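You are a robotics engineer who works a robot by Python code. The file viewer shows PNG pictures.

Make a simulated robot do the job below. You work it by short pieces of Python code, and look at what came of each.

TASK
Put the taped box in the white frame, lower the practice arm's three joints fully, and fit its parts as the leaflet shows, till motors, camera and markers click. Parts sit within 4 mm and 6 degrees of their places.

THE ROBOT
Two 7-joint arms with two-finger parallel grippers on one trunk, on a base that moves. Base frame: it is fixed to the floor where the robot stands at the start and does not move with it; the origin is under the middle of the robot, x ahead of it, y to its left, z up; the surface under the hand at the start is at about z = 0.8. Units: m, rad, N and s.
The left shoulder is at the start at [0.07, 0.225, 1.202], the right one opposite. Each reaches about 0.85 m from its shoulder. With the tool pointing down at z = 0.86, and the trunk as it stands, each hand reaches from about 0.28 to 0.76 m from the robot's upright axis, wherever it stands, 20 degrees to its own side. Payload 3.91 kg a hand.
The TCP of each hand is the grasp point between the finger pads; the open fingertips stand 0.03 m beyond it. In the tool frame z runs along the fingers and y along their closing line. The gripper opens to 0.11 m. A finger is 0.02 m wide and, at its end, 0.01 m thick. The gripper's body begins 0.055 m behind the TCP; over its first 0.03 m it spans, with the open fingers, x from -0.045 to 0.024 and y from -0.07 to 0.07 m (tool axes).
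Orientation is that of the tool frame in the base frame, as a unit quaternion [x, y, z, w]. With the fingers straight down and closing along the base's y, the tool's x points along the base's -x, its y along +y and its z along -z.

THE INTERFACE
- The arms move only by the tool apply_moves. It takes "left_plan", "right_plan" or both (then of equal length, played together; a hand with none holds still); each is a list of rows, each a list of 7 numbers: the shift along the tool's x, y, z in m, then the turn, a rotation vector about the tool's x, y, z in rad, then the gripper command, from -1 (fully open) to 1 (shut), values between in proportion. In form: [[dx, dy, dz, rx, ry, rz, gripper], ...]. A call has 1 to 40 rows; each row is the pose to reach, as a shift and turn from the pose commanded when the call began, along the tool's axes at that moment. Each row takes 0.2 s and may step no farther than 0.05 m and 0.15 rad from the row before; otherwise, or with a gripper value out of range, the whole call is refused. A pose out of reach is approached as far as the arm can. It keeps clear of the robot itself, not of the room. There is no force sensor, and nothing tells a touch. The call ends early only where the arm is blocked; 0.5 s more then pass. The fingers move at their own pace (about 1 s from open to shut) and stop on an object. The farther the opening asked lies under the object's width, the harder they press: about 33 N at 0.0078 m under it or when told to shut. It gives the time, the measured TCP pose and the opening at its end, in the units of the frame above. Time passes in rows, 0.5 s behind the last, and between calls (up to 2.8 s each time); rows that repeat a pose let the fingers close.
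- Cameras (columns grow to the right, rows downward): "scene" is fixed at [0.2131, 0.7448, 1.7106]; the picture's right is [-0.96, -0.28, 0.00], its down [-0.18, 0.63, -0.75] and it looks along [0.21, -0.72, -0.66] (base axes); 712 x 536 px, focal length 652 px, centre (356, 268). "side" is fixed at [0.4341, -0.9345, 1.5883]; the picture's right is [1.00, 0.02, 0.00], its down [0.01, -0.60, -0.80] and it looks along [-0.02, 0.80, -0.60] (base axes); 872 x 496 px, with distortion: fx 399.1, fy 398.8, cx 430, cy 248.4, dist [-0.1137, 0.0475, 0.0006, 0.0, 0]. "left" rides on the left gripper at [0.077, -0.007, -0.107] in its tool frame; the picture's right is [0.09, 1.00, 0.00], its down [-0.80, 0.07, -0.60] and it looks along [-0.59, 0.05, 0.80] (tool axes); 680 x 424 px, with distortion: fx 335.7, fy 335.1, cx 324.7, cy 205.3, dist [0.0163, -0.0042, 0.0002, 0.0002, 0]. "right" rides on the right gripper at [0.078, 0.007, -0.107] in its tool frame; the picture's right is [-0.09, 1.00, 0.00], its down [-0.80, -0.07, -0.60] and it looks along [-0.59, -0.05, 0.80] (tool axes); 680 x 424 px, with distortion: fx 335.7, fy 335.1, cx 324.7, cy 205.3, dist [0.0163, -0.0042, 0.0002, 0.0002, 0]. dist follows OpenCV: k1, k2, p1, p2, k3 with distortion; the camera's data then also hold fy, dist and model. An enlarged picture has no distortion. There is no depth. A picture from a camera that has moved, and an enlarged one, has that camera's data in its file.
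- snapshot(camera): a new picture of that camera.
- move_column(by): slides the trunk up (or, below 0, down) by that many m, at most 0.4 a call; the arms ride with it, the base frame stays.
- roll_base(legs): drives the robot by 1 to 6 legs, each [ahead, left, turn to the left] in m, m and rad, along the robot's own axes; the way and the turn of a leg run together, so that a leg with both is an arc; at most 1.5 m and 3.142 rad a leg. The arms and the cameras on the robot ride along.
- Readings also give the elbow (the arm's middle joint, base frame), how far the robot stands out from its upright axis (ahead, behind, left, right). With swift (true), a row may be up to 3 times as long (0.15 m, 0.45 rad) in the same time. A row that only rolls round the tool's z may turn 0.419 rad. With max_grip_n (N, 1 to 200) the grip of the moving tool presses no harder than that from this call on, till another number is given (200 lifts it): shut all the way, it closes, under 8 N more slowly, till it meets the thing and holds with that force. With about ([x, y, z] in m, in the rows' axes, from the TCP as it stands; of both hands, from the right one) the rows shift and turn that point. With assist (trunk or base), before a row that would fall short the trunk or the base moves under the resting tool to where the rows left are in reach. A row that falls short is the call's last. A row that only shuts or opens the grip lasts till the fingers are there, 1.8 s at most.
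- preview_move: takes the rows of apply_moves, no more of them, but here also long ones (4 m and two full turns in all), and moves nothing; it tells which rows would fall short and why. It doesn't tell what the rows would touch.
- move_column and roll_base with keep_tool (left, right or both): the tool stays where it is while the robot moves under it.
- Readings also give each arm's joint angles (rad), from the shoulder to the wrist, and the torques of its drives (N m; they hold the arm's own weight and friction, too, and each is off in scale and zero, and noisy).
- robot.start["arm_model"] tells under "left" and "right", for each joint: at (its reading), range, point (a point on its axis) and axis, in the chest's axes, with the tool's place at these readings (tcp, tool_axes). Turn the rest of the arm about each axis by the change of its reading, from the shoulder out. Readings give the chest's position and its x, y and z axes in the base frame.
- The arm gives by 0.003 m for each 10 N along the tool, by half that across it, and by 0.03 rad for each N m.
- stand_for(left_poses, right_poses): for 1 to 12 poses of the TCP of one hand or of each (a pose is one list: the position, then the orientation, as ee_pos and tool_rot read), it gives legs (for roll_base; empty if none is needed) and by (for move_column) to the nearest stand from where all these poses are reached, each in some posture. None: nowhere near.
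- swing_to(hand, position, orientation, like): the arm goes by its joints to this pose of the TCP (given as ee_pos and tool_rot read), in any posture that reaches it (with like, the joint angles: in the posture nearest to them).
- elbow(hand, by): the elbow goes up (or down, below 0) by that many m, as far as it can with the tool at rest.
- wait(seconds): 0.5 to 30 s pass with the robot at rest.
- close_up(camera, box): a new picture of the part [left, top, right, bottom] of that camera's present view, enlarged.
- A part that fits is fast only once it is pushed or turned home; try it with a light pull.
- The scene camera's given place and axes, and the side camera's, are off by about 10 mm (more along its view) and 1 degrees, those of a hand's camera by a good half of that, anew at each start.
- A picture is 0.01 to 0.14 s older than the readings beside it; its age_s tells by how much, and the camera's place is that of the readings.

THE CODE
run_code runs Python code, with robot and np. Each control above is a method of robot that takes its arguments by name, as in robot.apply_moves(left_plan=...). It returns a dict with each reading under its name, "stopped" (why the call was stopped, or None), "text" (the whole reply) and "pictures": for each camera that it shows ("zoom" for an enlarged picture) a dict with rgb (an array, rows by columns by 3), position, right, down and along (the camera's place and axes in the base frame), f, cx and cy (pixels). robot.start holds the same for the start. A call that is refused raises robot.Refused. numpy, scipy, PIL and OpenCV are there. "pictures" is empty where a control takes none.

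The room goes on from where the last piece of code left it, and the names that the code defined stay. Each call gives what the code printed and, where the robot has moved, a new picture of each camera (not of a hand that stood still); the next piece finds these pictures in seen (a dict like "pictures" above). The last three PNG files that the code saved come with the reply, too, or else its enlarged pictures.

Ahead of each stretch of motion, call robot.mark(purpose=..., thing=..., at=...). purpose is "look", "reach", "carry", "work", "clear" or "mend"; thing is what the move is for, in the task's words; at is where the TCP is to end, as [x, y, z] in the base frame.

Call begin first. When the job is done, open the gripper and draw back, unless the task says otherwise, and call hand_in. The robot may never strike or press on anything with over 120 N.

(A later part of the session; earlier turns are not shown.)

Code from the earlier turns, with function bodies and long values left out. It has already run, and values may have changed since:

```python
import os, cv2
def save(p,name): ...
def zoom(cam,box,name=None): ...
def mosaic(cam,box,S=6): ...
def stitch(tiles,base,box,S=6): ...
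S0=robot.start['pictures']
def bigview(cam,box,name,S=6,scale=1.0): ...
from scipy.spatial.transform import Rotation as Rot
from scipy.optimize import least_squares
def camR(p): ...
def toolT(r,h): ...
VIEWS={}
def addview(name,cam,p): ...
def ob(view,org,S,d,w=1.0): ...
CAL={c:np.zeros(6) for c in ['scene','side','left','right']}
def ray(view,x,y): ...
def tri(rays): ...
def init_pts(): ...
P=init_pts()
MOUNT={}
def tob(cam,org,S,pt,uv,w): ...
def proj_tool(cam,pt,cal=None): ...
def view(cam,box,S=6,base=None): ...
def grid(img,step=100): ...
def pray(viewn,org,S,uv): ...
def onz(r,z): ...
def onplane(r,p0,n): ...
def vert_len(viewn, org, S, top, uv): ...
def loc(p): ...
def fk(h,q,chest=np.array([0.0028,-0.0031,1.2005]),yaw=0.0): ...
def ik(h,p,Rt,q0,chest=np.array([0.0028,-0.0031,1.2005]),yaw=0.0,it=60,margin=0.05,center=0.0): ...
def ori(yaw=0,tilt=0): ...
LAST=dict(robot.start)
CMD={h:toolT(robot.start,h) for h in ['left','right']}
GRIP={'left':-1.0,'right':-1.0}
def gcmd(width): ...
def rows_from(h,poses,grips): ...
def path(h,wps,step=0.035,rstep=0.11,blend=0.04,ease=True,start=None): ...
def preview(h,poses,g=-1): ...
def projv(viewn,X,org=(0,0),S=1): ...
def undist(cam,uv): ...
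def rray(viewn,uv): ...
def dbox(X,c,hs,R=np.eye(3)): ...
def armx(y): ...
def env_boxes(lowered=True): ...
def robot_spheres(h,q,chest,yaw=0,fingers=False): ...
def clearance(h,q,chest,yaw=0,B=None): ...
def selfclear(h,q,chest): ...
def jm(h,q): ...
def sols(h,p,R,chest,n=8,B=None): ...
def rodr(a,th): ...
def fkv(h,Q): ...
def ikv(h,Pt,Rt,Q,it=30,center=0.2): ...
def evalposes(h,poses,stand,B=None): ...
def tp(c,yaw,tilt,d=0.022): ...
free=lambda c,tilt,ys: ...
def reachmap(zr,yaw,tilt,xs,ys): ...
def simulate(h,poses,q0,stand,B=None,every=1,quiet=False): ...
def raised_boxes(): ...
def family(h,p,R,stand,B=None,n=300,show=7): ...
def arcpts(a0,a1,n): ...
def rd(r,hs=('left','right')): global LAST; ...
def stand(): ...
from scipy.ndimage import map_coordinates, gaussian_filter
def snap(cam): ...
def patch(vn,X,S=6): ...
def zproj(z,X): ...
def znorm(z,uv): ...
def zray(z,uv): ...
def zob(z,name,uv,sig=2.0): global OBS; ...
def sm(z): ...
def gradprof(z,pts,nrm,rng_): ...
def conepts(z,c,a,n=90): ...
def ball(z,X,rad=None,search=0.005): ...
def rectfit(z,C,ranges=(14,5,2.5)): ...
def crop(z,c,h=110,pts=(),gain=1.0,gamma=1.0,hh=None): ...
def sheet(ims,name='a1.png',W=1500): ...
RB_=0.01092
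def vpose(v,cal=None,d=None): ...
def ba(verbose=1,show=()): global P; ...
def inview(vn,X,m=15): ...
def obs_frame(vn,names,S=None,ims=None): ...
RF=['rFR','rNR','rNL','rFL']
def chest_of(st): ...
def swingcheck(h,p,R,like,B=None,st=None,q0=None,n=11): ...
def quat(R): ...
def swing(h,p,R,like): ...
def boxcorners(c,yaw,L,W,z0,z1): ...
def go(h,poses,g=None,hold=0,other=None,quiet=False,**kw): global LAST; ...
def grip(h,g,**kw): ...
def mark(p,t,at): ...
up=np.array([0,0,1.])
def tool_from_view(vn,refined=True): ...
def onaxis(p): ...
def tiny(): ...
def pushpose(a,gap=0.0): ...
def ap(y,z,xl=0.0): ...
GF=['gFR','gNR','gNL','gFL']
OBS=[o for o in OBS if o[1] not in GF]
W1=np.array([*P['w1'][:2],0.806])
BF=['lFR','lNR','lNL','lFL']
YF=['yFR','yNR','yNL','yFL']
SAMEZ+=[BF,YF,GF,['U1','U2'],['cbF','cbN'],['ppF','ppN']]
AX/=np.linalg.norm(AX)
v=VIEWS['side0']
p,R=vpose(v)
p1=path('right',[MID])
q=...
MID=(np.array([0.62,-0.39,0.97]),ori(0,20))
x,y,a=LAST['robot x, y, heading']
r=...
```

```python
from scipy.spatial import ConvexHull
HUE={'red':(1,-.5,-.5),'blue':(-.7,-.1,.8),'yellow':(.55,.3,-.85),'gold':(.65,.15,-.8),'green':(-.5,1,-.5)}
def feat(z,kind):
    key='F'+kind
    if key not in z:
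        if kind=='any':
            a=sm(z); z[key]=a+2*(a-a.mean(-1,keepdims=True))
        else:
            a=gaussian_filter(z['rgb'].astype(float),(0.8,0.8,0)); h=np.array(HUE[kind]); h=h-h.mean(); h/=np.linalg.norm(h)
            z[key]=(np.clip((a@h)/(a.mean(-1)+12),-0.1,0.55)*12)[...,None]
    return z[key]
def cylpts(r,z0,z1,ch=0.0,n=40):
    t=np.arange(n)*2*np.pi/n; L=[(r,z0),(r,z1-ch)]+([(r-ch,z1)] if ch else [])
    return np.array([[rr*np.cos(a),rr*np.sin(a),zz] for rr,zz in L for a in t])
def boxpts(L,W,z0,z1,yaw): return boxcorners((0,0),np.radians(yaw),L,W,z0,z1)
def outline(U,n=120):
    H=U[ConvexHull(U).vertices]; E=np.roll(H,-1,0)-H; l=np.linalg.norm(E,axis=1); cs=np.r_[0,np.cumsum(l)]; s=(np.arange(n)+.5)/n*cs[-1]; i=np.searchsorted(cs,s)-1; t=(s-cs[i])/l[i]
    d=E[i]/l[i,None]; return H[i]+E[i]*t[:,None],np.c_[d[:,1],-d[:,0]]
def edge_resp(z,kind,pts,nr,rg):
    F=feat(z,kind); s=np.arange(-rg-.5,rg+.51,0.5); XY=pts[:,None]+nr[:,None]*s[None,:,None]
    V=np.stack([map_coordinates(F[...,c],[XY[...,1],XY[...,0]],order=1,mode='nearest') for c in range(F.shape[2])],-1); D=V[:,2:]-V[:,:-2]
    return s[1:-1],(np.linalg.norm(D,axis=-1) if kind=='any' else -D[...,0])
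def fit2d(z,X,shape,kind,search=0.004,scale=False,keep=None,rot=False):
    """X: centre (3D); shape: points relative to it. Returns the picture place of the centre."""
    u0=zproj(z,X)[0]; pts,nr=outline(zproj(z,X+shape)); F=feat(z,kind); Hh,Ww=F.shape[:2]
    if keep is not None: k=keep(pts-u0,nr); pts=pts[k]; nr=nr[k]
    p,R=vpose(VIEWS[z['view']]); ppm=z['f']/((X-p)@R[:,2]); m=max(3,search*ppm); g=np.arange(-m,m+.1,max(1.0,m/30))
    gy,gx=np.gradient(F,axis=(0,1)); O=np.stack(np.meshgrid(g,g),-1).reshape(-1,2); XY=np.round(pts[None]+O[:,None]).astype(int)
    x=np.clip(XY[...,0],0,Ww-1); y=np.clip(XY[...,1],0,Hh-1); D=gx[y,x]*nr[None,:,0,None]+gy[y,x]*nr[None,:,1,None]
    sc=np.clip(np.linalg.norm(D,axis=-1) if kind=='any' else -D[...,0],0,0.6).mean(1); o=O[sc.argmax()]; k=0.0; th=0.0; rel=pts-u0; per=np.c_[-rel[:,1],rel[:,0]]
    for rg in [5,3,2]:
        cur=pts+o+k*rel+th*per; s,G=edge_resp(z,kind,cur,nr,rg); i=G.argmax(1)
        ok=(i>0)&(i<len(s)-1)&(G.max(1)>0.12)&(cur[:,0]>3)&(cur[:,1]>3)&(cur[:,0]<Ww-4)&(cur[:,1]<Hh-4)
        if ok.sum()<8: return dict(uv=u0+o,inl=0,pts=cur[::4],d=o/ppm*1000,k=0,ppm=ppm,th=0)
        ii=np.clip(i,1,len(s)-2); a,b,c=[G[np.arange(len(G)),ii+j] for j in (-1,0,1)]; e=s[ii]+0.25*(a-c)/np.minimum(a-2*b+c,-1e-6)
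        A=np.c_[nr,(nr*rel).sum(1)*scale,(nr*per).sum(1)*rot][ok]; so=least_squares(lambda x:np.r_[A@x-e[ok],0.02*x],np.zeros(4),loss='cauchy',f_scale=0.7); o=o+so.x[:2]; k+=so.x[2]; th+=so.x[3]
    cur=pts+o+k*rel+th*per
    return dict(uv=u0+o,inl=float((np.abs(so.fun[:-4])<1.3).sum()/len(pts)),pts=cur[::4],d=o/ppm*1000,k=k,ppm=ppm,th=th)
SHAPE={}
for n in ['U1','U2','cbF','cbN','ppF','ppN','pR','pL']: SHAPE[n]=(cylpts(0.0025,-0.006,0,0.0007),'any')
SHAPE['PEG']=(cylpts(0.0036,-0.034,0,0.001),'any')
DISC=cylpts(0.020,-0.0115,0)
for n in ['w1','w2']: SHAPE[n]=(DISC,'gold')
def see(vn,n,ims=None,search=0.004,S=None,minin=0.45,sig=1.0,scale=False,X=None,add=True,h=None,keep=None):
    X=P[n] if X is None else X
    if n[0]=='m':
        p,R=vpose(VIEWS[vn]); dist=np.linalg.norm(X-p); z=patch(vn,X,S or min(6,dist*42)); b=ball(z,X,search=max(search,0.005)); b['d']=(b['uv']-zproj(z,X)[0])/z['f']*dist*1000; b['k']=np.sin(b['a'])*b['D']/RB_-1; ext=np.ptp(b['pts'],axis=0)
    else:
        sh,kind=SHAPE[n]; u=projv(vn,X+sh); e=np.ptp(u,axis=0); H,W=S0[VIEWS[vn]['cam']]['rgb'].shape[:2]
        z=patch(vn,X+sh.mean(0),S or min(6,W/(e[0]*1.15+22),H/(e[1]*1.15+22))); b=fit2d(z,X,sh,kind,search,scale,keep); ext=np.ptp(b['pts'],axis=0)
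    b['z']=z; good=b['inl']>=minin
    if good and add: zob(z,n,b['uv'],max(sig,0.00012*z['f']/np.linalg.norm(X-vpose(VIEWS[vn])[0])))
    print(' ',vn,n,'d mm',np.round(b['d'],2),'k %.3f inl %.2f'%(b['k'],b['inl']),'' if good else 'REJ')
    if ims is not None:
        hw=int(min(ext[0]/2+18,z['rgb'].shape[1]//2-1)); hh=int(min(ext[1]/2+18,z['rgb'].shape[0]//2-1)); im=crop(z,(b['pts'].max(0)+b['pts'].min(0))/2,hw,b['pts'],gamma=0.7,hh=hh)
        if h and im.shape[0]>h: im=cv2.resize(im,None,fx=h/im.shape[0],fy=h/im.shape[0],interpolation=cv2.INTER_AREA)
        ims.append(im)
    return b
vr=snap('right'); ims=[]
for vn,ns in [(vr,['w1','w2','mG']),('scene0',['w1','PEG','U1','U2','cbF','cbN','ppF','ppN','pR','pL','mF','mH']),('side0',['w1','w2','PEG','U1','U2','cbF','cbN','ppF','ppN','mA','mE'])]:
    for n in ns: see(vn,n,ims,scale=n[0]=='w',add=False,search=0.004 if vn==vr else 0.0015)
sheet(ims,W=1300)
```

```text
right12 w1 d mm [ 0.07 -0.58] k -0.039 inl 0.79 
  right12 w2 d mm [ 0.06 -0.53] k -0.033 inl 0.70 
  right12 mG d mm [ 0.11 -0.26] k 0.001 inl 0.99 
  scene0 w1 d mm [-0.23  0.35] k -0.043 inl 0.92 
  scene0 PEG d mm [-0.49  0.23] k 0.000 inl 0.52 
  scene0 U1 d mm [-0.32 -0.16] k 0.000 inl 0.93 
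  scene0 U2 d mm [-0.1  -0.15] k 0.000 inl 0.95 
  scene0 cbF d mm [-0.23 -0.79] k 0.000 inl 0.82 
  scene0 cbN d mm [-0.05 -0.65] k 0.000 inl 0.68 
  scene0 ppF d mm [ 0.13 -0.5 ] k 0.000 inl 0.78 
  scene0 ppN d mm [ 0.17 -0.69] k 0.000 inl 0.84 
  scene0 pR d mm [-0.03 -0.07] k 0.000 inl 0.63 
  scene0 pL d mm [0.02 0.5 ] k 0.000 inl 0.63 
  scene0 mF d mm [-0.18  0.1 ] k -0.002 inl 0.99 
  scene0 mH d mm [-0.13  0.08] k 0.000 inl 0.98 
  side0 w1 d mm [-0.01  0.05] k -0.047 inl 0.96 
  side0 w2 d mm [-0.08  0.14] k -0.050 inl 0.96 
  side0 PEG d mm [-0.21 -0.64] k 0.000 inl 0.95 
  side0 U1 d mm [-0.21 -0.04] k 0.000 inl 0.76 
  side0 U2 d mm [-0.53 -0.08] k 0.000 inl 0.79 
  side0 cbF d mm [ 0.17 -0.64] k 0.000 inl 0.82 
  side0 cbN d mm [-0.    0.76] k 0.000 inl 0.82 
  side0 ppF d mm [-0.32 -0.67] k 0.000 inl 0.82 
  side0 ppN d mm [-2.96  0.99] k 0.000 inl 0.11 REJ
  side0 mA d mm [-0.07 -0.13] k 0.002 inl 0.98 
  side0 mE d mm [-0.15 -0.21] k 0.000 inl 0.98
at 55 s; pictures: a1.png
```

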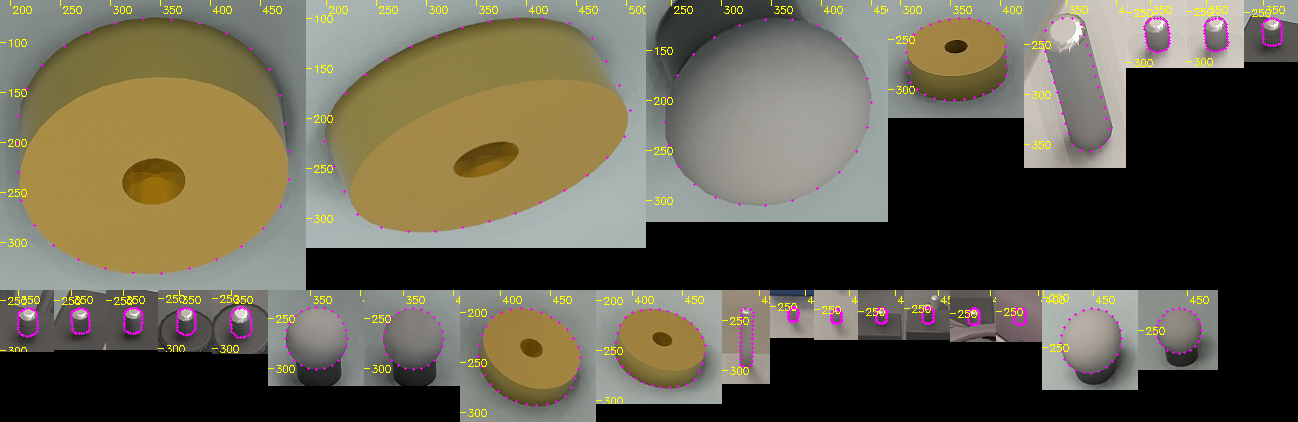

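```python
DISC=cylpts(0.0191,-0.0118,0)
for n in ['w1','w2']: SHAPE[n]=(DISC,'gold')
PINS=['U1','U2','cbF','cbN','ppF','ppN','pR','pL','PEG']
_see=see
def see(vn,n,ims=None,**kw):
    if n in PINS and 'keep' not in kw:
        X=kw.get('X',P[n]); u=projv(vn,np.array([X,X-0.002*up])); dn=(u[1]-u[0])/np.linalg.norm(u[1]-u[0]); kw['keep']=lambda rel,nr:(nr@dn)<0.3
    return _see(vn,n,ims,**kw)
import io,contextlib
def quiet(f,*a,**k):
    with contextlib.redirect_stdout(io.StringIO()): return f(*a,**k)
OBS=[o for o in OBS if not(o[1] in('w1','w2') and o[0] in('left0','right0'))]
for vn,ns in [(vr,['w1','w2','mG']),('scene0',['w1','U1','U2','cbF','cbN','ppF','ppN','pR','pL','mF','mH']),('side0',['w1','w2','PEG','U1','U2','cbF','cbN','ppF','mA','mE'])]:
    for n in ns: quiet(see,vn,n,scale=n[0]=='w',search=0.003 if vn==vr else 0.0012)
ba(1,['w1','w2','PEG','U1'])
def discgrasp(c,yaw,tilt=20):
    R=ori(yaw,tilt); tip=np.array([c[0],c[1],c[2]-0.0118+0.0056]); hx=R[:,0]*[1,1,0]; hx/=np.linalg.norm(hx)
    return (tip-hx*0.001-R[:,2]*0.03,R)
G=discgrasp(P['w1'],0)
mark('reach','first counterweight',G[0])
go('right',path('right',[(G[0]+[-0.008,0,0.045],G[1]),G],step=0.025,blend=0.02))
vr=snap('right'); ims=[]; b=see(vr,'w1',ims,scale=True,search=0.006); sheet(ims)
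ba(1); print('tool by vision - cmd',np.round(1000*(tool_from_view(vr)[0]-G[0]),1))
```

```text
rms 0.34 last view right12 [ 0.2 -0.   0.  -0.2 -0.1  0.1]
w1 [ 0.702  -0.3875  0.8104] [0.7 0.5 0.7]
w2 [ 0.7804 -0.2101  0.8104] [0.9 0.7 0.7]
PEG [0.4608 0.4228 1.0757] [0.8 0.8 0.8]
U1 [0.4576 0.2463 1.0494] [0.6 0.7 0.6]
right t 56.4 pos [ 0.691  -0.3867  0.831 ] err mm [-1.7  0.8 -1.4] rot [1.3 3.3 4.3] w 0.0582 q [ 0.3   0.54  1.22  0.73 -0.21 -1.05 -0.48] elb [ 0.34 -0.2   1.11]
  right13 w1 d mm [-1.36  0.98] k -0.004 inl 0.89 
rms 0.33 last view right13 [-0.3  0.8 -0.4  0.3  0.3  0.3]
tool by vision - cmd [-2.2  1.8  0.1]
at 56 s; pictures: scene, right, side, a1.png
```

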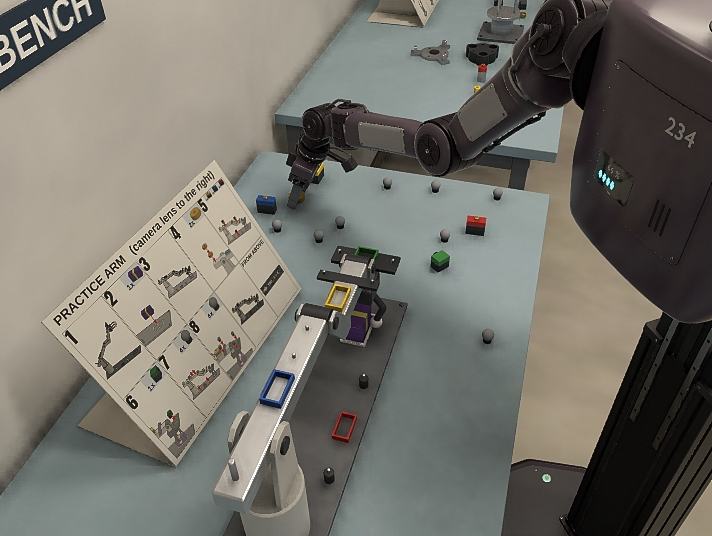

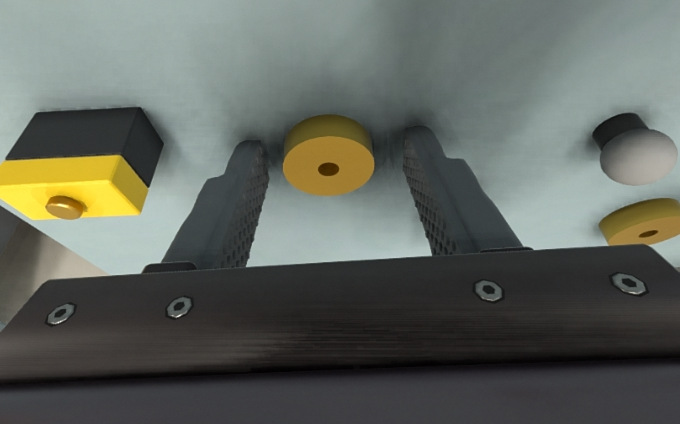

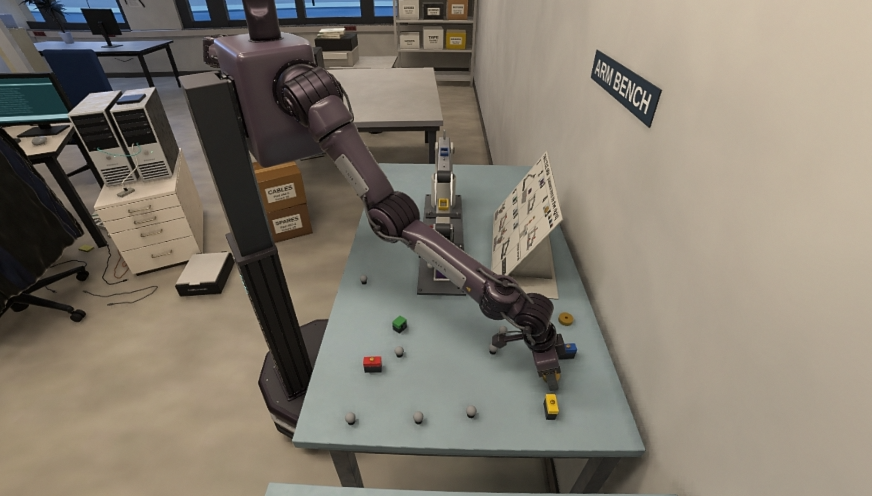

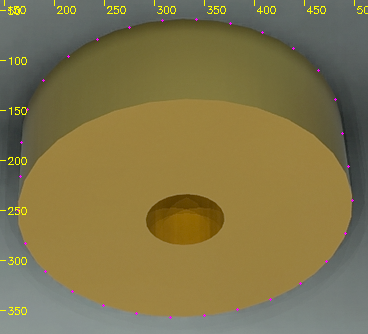

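```python
def in_cam(vn,X): p,R=vpose(VIEWS[vn]); return R.T@(X-p)
def cam_to_tool(h,q):
    c=CAL[h]; mp,mR=MOUNT[h]; return mp+mR@c[:3]+mR@Rot.from_rotvec(c[3:]).as_matrix()@q
def held(vn,Xpred,shape,kind,ims=None,search=0.004):
    SHAPE['held']=(shape,kind); b=see(vn,'held',ims,X=Xpred,add=False,scale=True,search=search)
    c,d=zray(b['z'],b['uv']); X=c+d*np.linalg.norm(Xpred-c)/(1+b['k']); return X,b
pt,Rt=tool_from_view(vr); HT=Rt.T@(P['w1']-pt); HT[1]=0; print('part in tool',HT)
mark('reach','first counterweight',G[0]); r=grip('right',1,max_grip_n=30)
assert 0.034<r['right_grip_width']<0.04
def hover(target,yaw,tilt,ht):
    R=ori(yaw,tilt); return (np.array(target)-R@ht,R)
HV=hover(P['PEG']+up*(0.005+0.0118),70,20,HT)
p2=path('right',[(G[0]+[-0.01,0,0.09],G[1]),((0.64,-0.12,1.08),ori(15,20)),((0.58,0.15,1.17),ori(42,20)),(HV[0]+[0,0,0.055],HV[1]),HV],step=0.042,blend=0.035)
print(len(p2)); simulate('right',p2,LAST['right_joint angles'],stand(),quiet=True)
t=preview('right',p2,1); print(t)
if 'every row' in t:
    mark('carry','first counterweight',HV[0]-0.037*up); go('right',p2)
    vr=snap('right'); ims=[]
    pt,Rt=tool_from_view(vr); Xh,bh=held(vr,pt+Rt@HT,DISC,'gold',ims); print('held in tool',Rt.T@(Xh-pt))
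    z=patch(vr,P['PEG']-0.01*up,3); zs=patch('scene0',P['PEG'])
    sheet([crop(z,(340,212),230,zproj(z,P['PEG']+SHAPE['PEG'][0][:40:4]),hh=205),crop(zs,(356,268),200,zproj(zs,Xh+DISC[::4]),hh=205)])
```

```text
part in tool [-0.0036  0.      0.0247]
right t 57.8 pos [ 0.6911 -0.3864  0.8312] err mm [-1.6  1.1 -1.2] rot [1.3 5.3 4.3] w 0.0372 q [ 0.3   0.54  1.22  0.73 -0.21 -1.05 -0.48] elb [ 0.34 -0.2   1.12]
26
min margin 0.00 max err 0.0178 min clear 0.094 elbow [ 0.64 -0.29 -0.38  1.39  0.31 -1.75 -0.42]
every row is in reach
right t 66.7 pos [0.4538 0.4099 1.1162] err mm [-3.3 -1.9  1.8] rot [-1.7  5.9  6.4] w 0.0372 q [ 1.75  0.18 -1.78  1.3  -1.14  0.05  2.11] elb [0.43 0.03 1.4 ]
  right14 held d mm [-0.09 -0.25] k -0.000 inl 0.85 
held in tool [-0.0034 -0.0001  0.0249]
at 67 s; pictures: scene, right, side, a1.png
```

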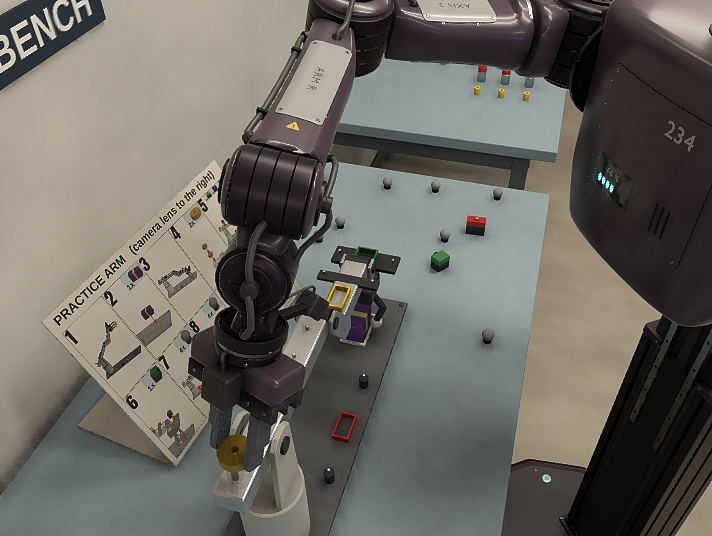

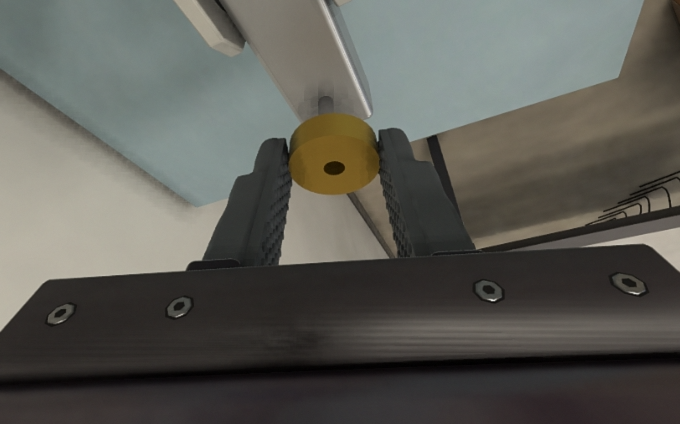

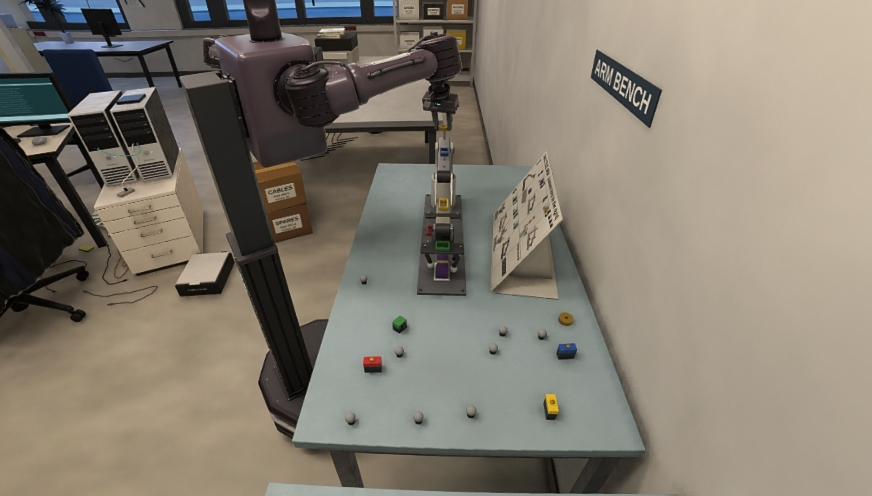

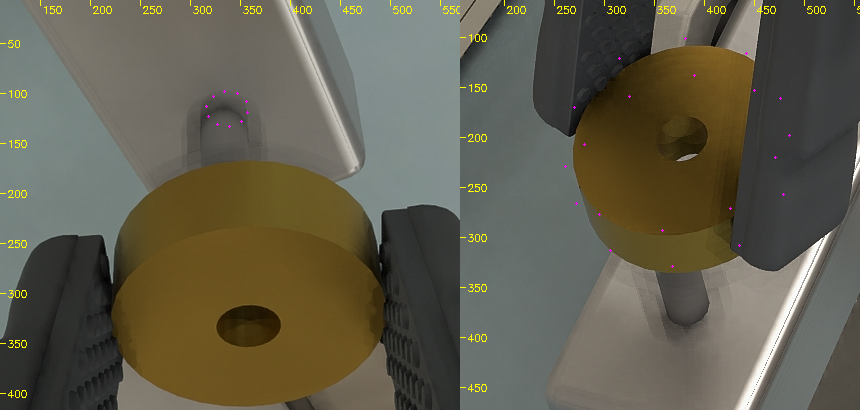

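```python
ims=[]
SHAPE['PEG']=(cylpts(0.00375,-0.033,0,0.001),'any')
def sides(z,X,zs,rad,ims=None,rg=0.0025):
    """lateral place of a vertical cylinder from its two side edges between heights zs; returns (offset mm, radius)"""
    A=zproj(z,np.array([[X[0],X[1],h] for h in np.linspace(*zs,16)])); d=A[-1]-A[0]; d/=np.linalg.norm(d); nr=np.array([-d[1],d[0]])
    p,R=vpose(VIEWS[z['view']]); ppm=z['f']/((np.array([X[0],X[1],np.mean(zs)])-p)@R[:,2]); out=[]
    for sg in (1,-1):
        s,G=edge_resp(z,'any',A+sg*nr*rad*ppm,np.tile(sg*nr,(16,1)),rg*ppm); out.append((s,G.mean(0)))
    s=out[0][0]; best=(-1,)
    for i in range(len(s)):
        for j in range(len(s)):
            if abs(s[i]+s[j])<0.0005*ppm and min(out[0][1][i],out[1][1][j])+0.2*(out[0][1][i]+out[1][1][j])>best[0]: best=(min(out[0][1][i],out[1][1][j])+0.2*(out[0][1][i]+out[1][1][j]),s[i],s[j])
    o=(best[1]-best[2])/2; r_=rad+(best[1]+best[2])/2/ppm
    if ims is not None: ims.append(crop(z,A.mean(0),int(rad*ppm*2+25),np.vstack([A[::3]+nr*(o+r_*ppm),A[::3]+nr*(o-r_*ppm)]),gamma=0.7))
    c,d0=zray(z,A[0]+nr*o); _,d1=zray(z,A[-1]+nr*o); n=np.cross(d0,d1); n/=np.linalg.norm(n)
    return dict(off=o/ppm*1000,r=r_,c=c,n=n,score=best[0])
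zp=patch(vr,P['PEG']-0.025*up); sp=sides(zp,P['PEG'],(1.046,1.054),0.00375,ims); print(sp['off'],sp['r'])
zs=patch('scene0',P['PEG']); ss=sides(zs,P['PEG'],(1.046,1.056),0.00375,ims); print(ss['off'],ss['r'])
zd=patch('side0',P['PEG']); sd_=sides(zd,P['PEG'],(1.052,1.07),0.00375,ims); print(sd_['off'],sd_['r'])
SHAPE['held']=(DISC,'gold')
bs=see('scene0','held',ims,X=Xh,add=False,minin=0.3); bd=see('side0','held',ims,X=Xh,add=False,minin=0.3)
Xf=tri([zray(bs['z'],bs['uv']),zray(bd['z'],bd['uv'])]); print('held by fixed cams',Xf,'by hand cam',Xh,'peg',P['PEG'])
def lateral(s,X,z):
    n=s['n']; return n,(X-s['c'])@n
A=[];B=[]
for s,X in [(sp,Xh),(ss,Xf),(sd_,Xf)]:
    e=(X-s['c'])@s['n']; print('n',s['n'],'part off the plane by mm',round(e*1000,2)); A.append(s['n'][:2]); B.append(e)
print('part - peg',1000*np.linalg.lstsq(np.array(A)*[[1],[1],[.4]],np.array(B)*[1,1,.4],rcond=None)[0])
sheet(ims)
```

```text
0.6994813449616503 0.0038571577403116054
-0.3640578551059868 0.003980433913294901
-0.45420374276622466 0.003823821209008606
  scene0 held d mm [1.64 1.04] k 0.000 inl 0.56 
  side0 held d mm [-1.75  0.42] k 0.000 inl 0.72 
held by fixed cams [0.456  0.4192 1.0945] by hand cam [0.4578 0.4188 1.095 ] peg [0.4611 0.4229 1.0756]
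n [ 0.9237 -0.383   0.0023] part off the plane by mm -2.15
n [-0.7996 -0.6006 -0.0003] part off the plane by mm 6.69
n [ 0.9998 -0.0204 -0.0002] part off the plane by mm -4.62
part - peg [-4.4962 -5.1731]
at 67 s; pictures: a1.png
```

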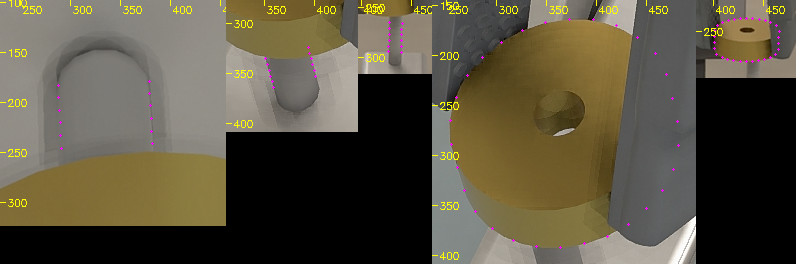

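```python
OBS=[o for o in OBS if o[1]!='PEG']
ob('scene0',(205,235),6,dict(PEG=(158,1358))); ob('side0',(415,128),6,dict(PEG=(179,5))); ba(0)
HIST=[]
def rebias(h='right',apply=True):
    """fit the constant error of my belief of the commanded pose from free-air readings"""
    if not HIST: return
    c=np.mean([x[0] for x in HIST],0); A=[];B=[]
    for pc,Rc,pm,Rm in HIST[-40:]:
        d=pc-c; K=np.array([[0,d[2],-d[1]],[-d[2],0,d[0]],[d[1],-d[0],0]])
        A+=[np.c_[np.eye(3),K]/0.0012,np.c_[np.zeros((3,3)),np.eye(3)]/0.003]; B+=[(pm-pc)/0.0012,Rot.from_matrix(Rm@Rc.T).as_rotvec()/0.003]
    A.append(np.diag([1/.003]*3+[1/.005]*3)); B.append(np.zeros(6))
    x=np.linalg.lstsq(np.vstack(A),np.concatenate(B),rcond=None)[0]; Rb=Rot.from_rotvec(x[3:]).as_matrix(); f=lambda p:c+Rb@(p-c)+x[:3]
    if apply:
        for i,(pc,Rc,pm,Rm) in enumerate(HIST): HIST[i]=(f(pc),Rb@Rc,pm,Rm)
        CMD[h]=(f(CMD[h][0]),Rb@CMD[h][1])
    return np.round(x*1000,1)
def note_free():
    HIST.append((*CMD['right'],*toolT(LAST,'right'))); return rebias()
def mk(pc,Rc,e,rv): return (np.array(pc),Rc,np.array(pc)+np.array(e)/1000,Rot.from_rotvec(np.array(rv)/1000).as_matrix()@Rc)
HIST+=[mk(*MID,(-1,-.5,-.3),(-.7,3.3,3.9)),mk(MID[0]-0.045*up,MID[1],(-.4,-.7,.5),(1.3,1.3,4.3)),mk(*G,(-1.7,.8,-1.4),(1.3,3.3,4.3)),mk(*G,(-2.2,1.8,.1),(1.3,5.3,4.3)),mk(*HV,(-5,-3.7,2),(-1.7,5.9,6.4))]
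print('bias',note_free())
def peg_offset(ims=None,zlo=1.046):
    vr=snap('right'); pt,Rt=tool_from_view(vr); Xh,bh=quiet(held,vr,pt+Rt@HT,DISC,'gold')
    zp=patch(vr,[*P['PEG'][:2],zlo+0.005]); sp=sides(zp,P['PEG'],(zlo,zlo+0.006),0.0039,ims)
    zs=patch('scene0',P['PEG']); SHAPE['held']=(DISC,'gold')
    bs=quiet(see,'scene0','held',ims,X=Xh,add=False,minin=0.3); bd=quiet(see,'side0','held',ims,X=Xh,add=False,minin=0.3)
    Xf=tri([zray(bs['z'],bs['uv']),zray(bd['z'],bd['uv'])]); A=[];B=[]
    for s,X in [(sp,Xh),(ss,Xf),(sd_,Xf)]: A.append(s['n'][:2]); B.append((X-s['c'])@s['n'])
    w=np.array([1,1,.4]); o=np.linalg.lstsq(np.array(A)*w[:,None],np.array(B)*w,rcond=None)[0]
    print('planes',np.round(np.array(B)*1000,2),'resid',np.round(1000*(np.array(A)@o-B),2),'inl %.2f %.2f %.2f'%(bh['inl'],bs['inl'],bd['inl']),'part-peg mm',np.round(o*1000,2),'gap %.1f'%(1000*(Xf[2]-0.0118-P['PEG'][2])),Xf)
    return o,Xf
def nudge(d,n=3,g=None,**kw):
    p,R=CMD['right']; return go('right',[(p+np.array(d)*(i+1)/n,R) for i in range(n)],g,**kw)
mark('carry','first counterweight',CMD['right'][0]+[0.0045,0.005,-0.038])
nudge([0.0045,0.0051,-0.0025])
ims=[]; o,Xf=peg_offset(ims); sheet(ims)
```

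```text
bias [-2.2 -0.7  0.4  1.1  4.2  5. ]
right t 67.7 pos [0.4573 0.4134 1.113 ] err mm [-0.  -1.9 -0.5] rot [-2.8  1.7  1.4] w 0.0372 q [ 1.75  0.16 -1.79  1.25 -1.13  0.06  2.09] elb [0.43 0.04 1.39]
planes [-0.2   0.17 -0.58] resid [-0.04  0.02  0.33] inl 0.83 0.48 0.74 part-peg mm [-0.25  0.01] gap 4.0 [0.4601 0.4245 1.0932]
at 68 s; pictures: scene, right, side, a1.png
```

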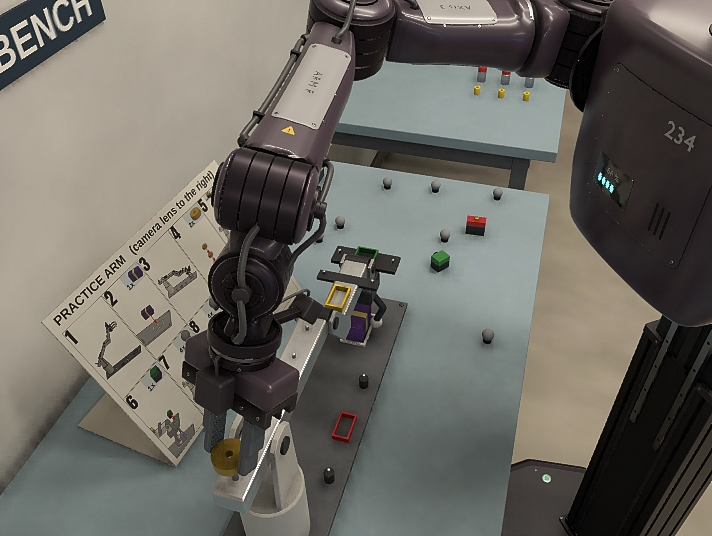

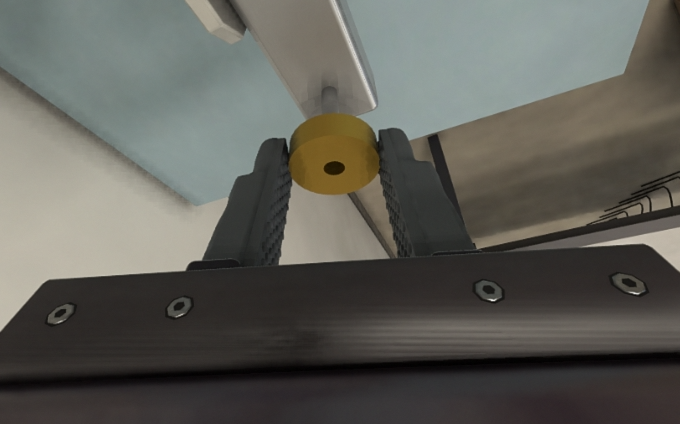

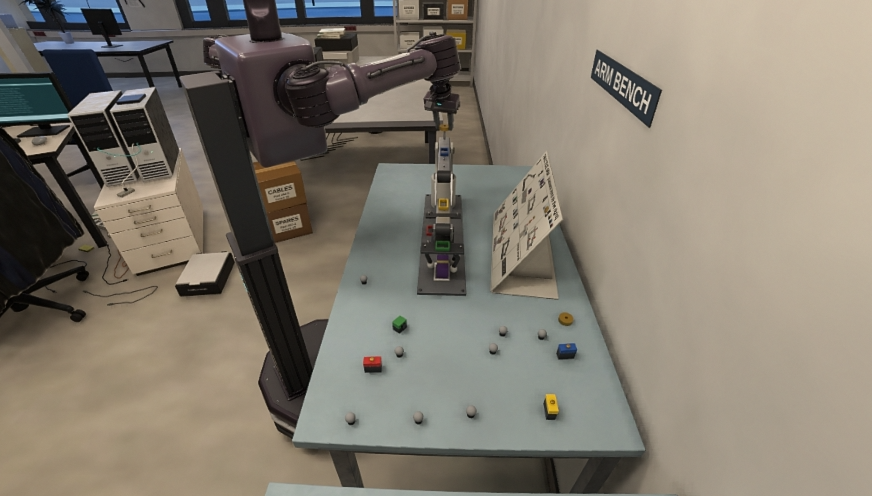

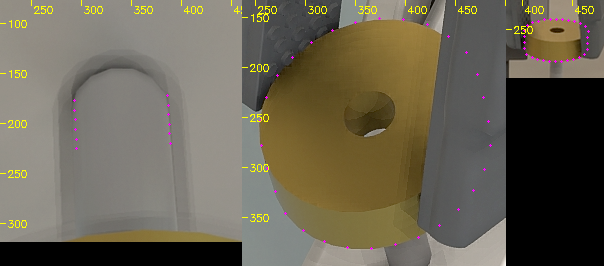

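```python
def disc_now(Xp):
    SHAPE['held']=(DISC,'gold'); bs=quiet(see,'scene0','held',None,X=Xp,add=False,minin=0.3,search=0.006); bd=quiet(see,'side0','held',None,X=Xp,add=False,minin=0.3,search=0.006)
    X=tri([zray(bs['z'],bs['uv']),zray(bd['z'],bd['uv'])]); print('disc',X,'vs planned',np.round(1000*(X-Xp),1),'inl %.2f %.2f'%(bs['inl'],bd['inl'])); return X,bs,bd
d=np.array([-o[0],-o[1],-0.012]); nudge(d,4); X1,bs,bd=disc_now(Xf+d)
if abs(X1[2]-(Xf[2]-0.012))<0.002:
    d2=np.array([0,0,1.0438+0.0118+0.0003-X1[2]]); nudge(d2,5); X2,bs,bd=disc_now(X1+d2)
sheet([crop(bs['z'],bs['uv'],200,gamma=0.7),crop(bd['z'],bd['uv'],120,gamma=0.7)])
```

```text
right t 68.8 pos [0.4582 0.4149 1.1004] err mm [ 0.6 -0.4 -1.1] rot [-4.6  0.8  0. ] w 0.0372 q [ 1.72  0.15 -1.8   1.24 -1.12  0.04  2.08] elb [0.43 0.04 1.39]
disc [0.4606 0.4246 1.0805] vs planned [ 0.2  0.1 -0.7] inl 0.59 0.76
right t 70.1 pos [0.4588 0.4149 1.0768] err mm [ 1.2 -0.4 -0.2] rot [-1.7  0.1  1.2] w 0.0372 q [ 1.7   0.15 -1.84  1.25 -1.06  0.03  2.09] elb [0.43 0.05 1.38]
disc [0.4606 0.4244 1.0559] vs planned [ 0.  -0.2 -0. ] inl 0.55 0.68
at 70 s; pictures: scene, right, side, a1.png
```

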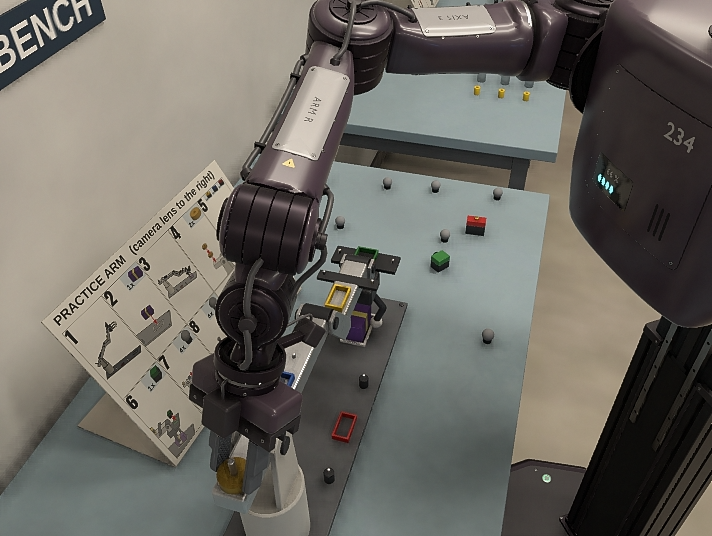

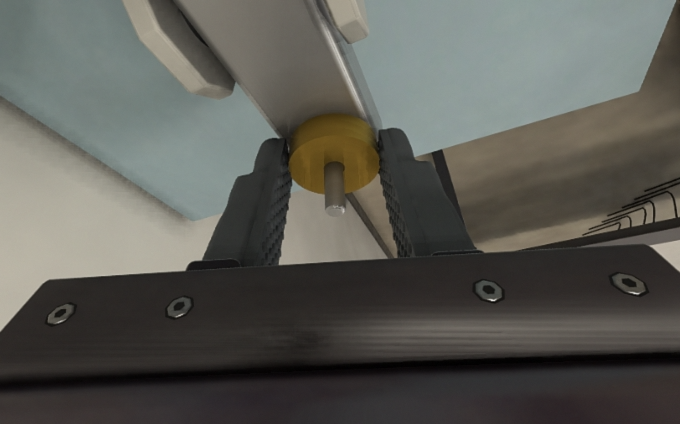

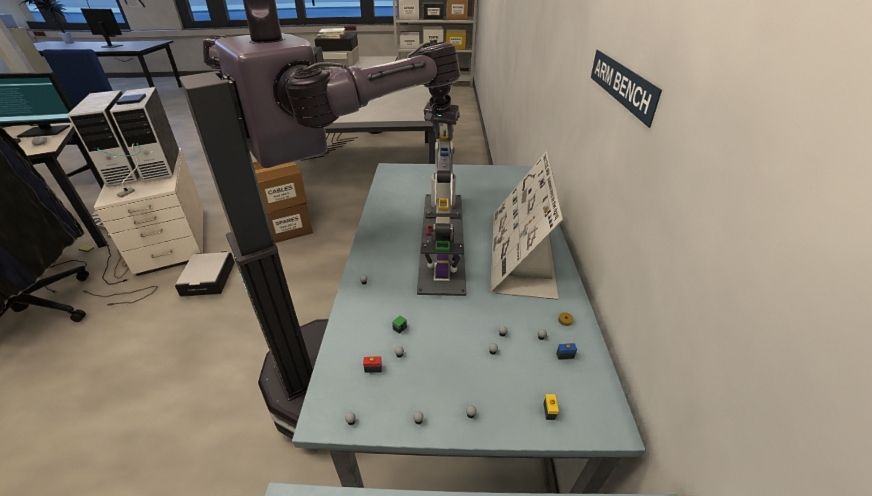

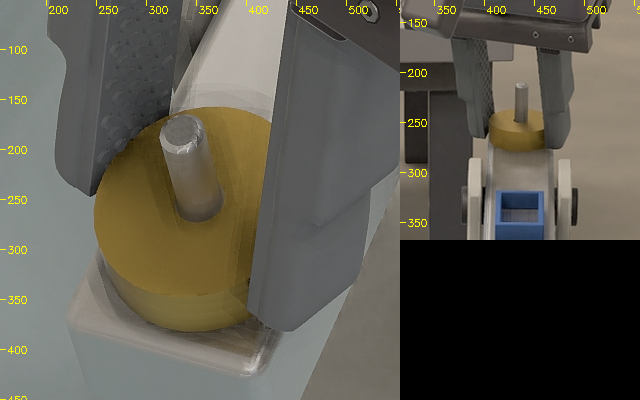

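```python
def prev(poses,g=None,h='right'):
    t=preview(h,poses,GRIP[h] if g is None else g)
    if 'every row' not in t: print(t); raise RuntimeError('reach')
def check(poses):
    simulate('right',poses,LAST['right_joint angles'],stand(),quiet=True)
p0,R=CMD['right']; PEGPOSE=(p0.copy(),R.copy()); HT1=HT.copy()
G=discgrasp(P['w2'],5); PRE=(G[0]+[-0.012,-0.001,0.05],G[1])
pa=path('right',[(p0+0.085*up,R),((0.58,0.15,1.17),ori(42,20)),((0.66,-0.19,1.09),ori(10,20)),PRE],step=0.042,blend=0.04)
check(pa+[G]); prev(pa+path('right',[G],start=PRE))
mark('clear','first counterweight',p0+0.085*up); grip('right',gcmd(0.056))
mark('reach','second counterweight',G[0]); go('right',pa); print(note_free())
vr=snap('right'); ims=[]; b=see(vr,'w2',ims,scale=True,search=0.006); ba(1); print('tool by vision - cmd',np.round(1000*(tool_from_view(vr)[0]-CMD['right'][0]),1)); sheet(ims)
```

```text
min margin 0.15 max err 0.0000 min clear 0.026 leaflet [ 1.02  0.92 -1.89  0.5  -0.5   0.31  2.04]
right t 71.0 pos [0.4593 0.4152 1.0763] err mm [ 1.7 -0.1 -0.7] rot [-1.7  0.1  1.2] w 0.0557 q [ 1.7   0.15 -1.84  1.24 -1.06  0.04  2.09] elb [0.43 0.04 1.38]
right t 76.8 pos [ 0.7615 -0.2117  0.8816] err mm [ 2.   0.6 -0.9] rot [-1.9  0.9  3.8] w 0.0557 q [ 1.29  1.14 -2.11  0.9  -0.52  0.19  2.11] elb [ 0.43 -0.25  1.3 ]
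[ 0.2  0.1 -0.1 -0.1  0.4  0.6]
  right16 w2 d mm [0.08 0.69] k -0.008 inl 0.96 
rms 0.33 last view right16 [-0.3  0.  -0.2  0.   0.3  0. ]
tool by vision - cmd [-0.5  0.2  0.2]
at 77 s; pictures: scene, right, side, a1.png
```

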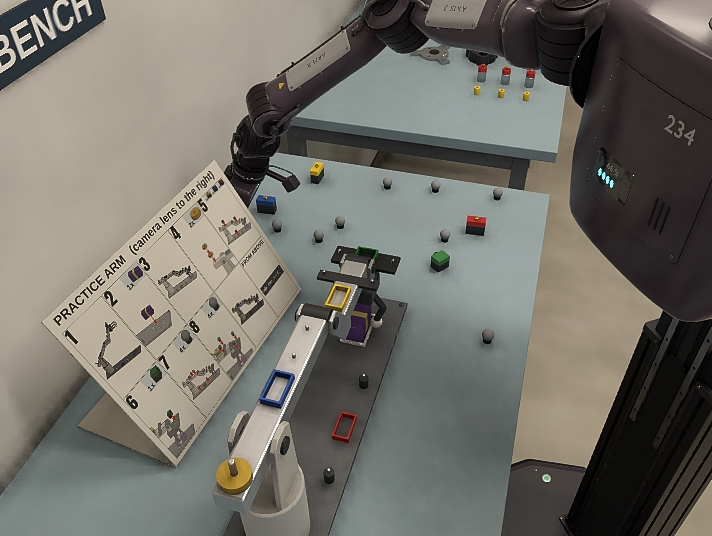

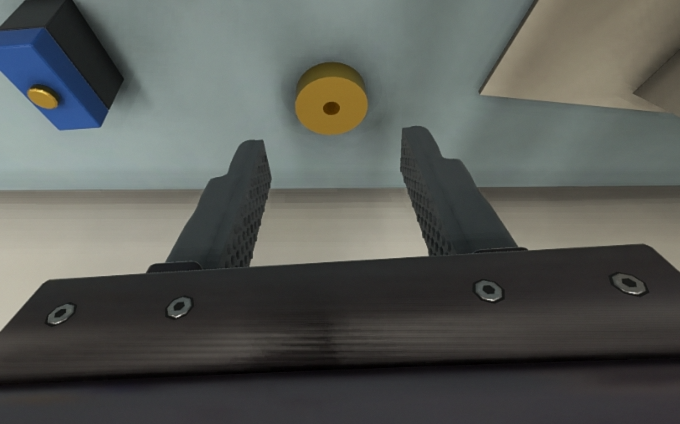

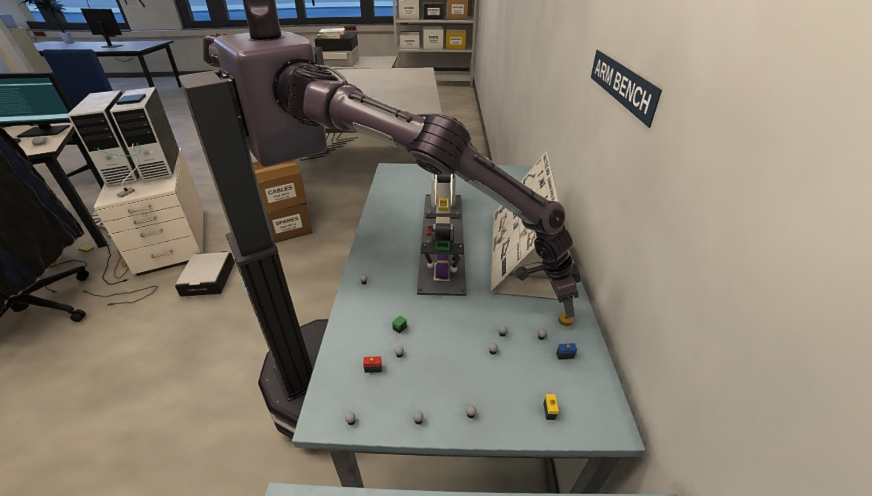

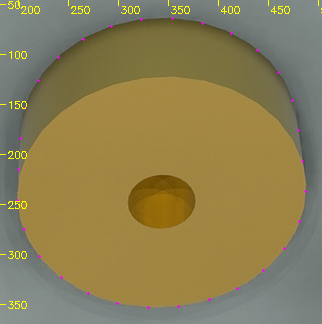

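```python
def pick_check(n,tol=0.004):
    vr=snap('right'); b=see(vr,n,None,scale=True,search=0.006,add=False)
    if b['inl']<0.4 or np.abs(b['d']).max()>tol*1000: raise RuntimeError('part not where expected')
    c,d=zray(b['z'],b['uv']); X=c+d*np.linalg.norm(P[n]-c)/(1+b['k']); pt,Rt=tool_from_view(vr); ht=Rt.T@(X-pt); print('part in tool',ht); return ht,vr
G=discgrasp(P['w2'],5); mark('reach','second counterweight',G[0])
go('right',path('right',[G],step=0.02)); note_free()
HT,vr=pick_check('w2'); HT[1]=0
r=grip('right',1,max_grip_n=30); assert 0.034<r['right_grip_width']<0.04
HV=hover(P['PEG']+up*(0.006+0.0118),70,20,HT)
p2=path('right',[(G[0]+[-0.025,-0.003,0.075],G[1]),((0.65,-0.18,1.09),ori(10,20)),((0.58,0.15,1.17),ori(42,20)),(HV[0]+[0,0,0.055],HV[1]),HV],step=0.042,blend=0.035)
check(p2); prev(p2)
mark('carry','second counterweight',HV[0]-0.028*up); go('right',p2); print(note_free())
ims=[]; o,Xf=peg_offset(ims,1.058); sheet(ims)
```

```text
right t 78.2 pos [ 0.7731 -0.2108  0.8324] err mm [ 1.3  0.4 -0.1] rot [ 1.1  1.  -1.7] w 0.0557 q [ 1.07  0.94 -2.06  0.57 -0.41  0.32  2.17] elb [ 0.44 -0.2   1.25]
  right17 w2 d mm [-1.06 -0.24] k -0.008 inl 0.97 
part in tool [-0.0012 -0.0013  0.0245]
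right t 79.4 pos [ 0.7731 -0.2107  0.8322] err mm [ 1.1  0.5 -0.3] rot [ 3.2 -2.8 -1.4] w 0.037 q [ 1.07  0.94 -2.06  0.57 -0.41  0.32  2.17] elb [ 0.44 -0.2   1.25]
min margin 0.08 max err 0.0000 min clear 0.029 leaflet [ 1.85  0.11 -1.98  1.26 -0.99  0.19  2.19]
right t 85.6 pos [0.4588 0.4164 1.1159] err mm [ 1.3  1.5 -1.9] rot [-3.7  0.9 -4.7] w 0.037 q [ 1.8   0.14 -1.87  1.26 -1.08  0.11  2.14] elb [0.43 0.04 1.41]
[ 0.1  0.2 -0.2 -0.6  0.  -0.6]
planes [-0.24  0.75 -0.88] resid [-0.04  0.02  0.36] inl 0.62 0.47 0.78 part-peg mm [-0.54 -0.58] gap 5.4 [0.4598 0.424  1.0946]
at 86 s; pictures: scene, right, side, a1.png
```

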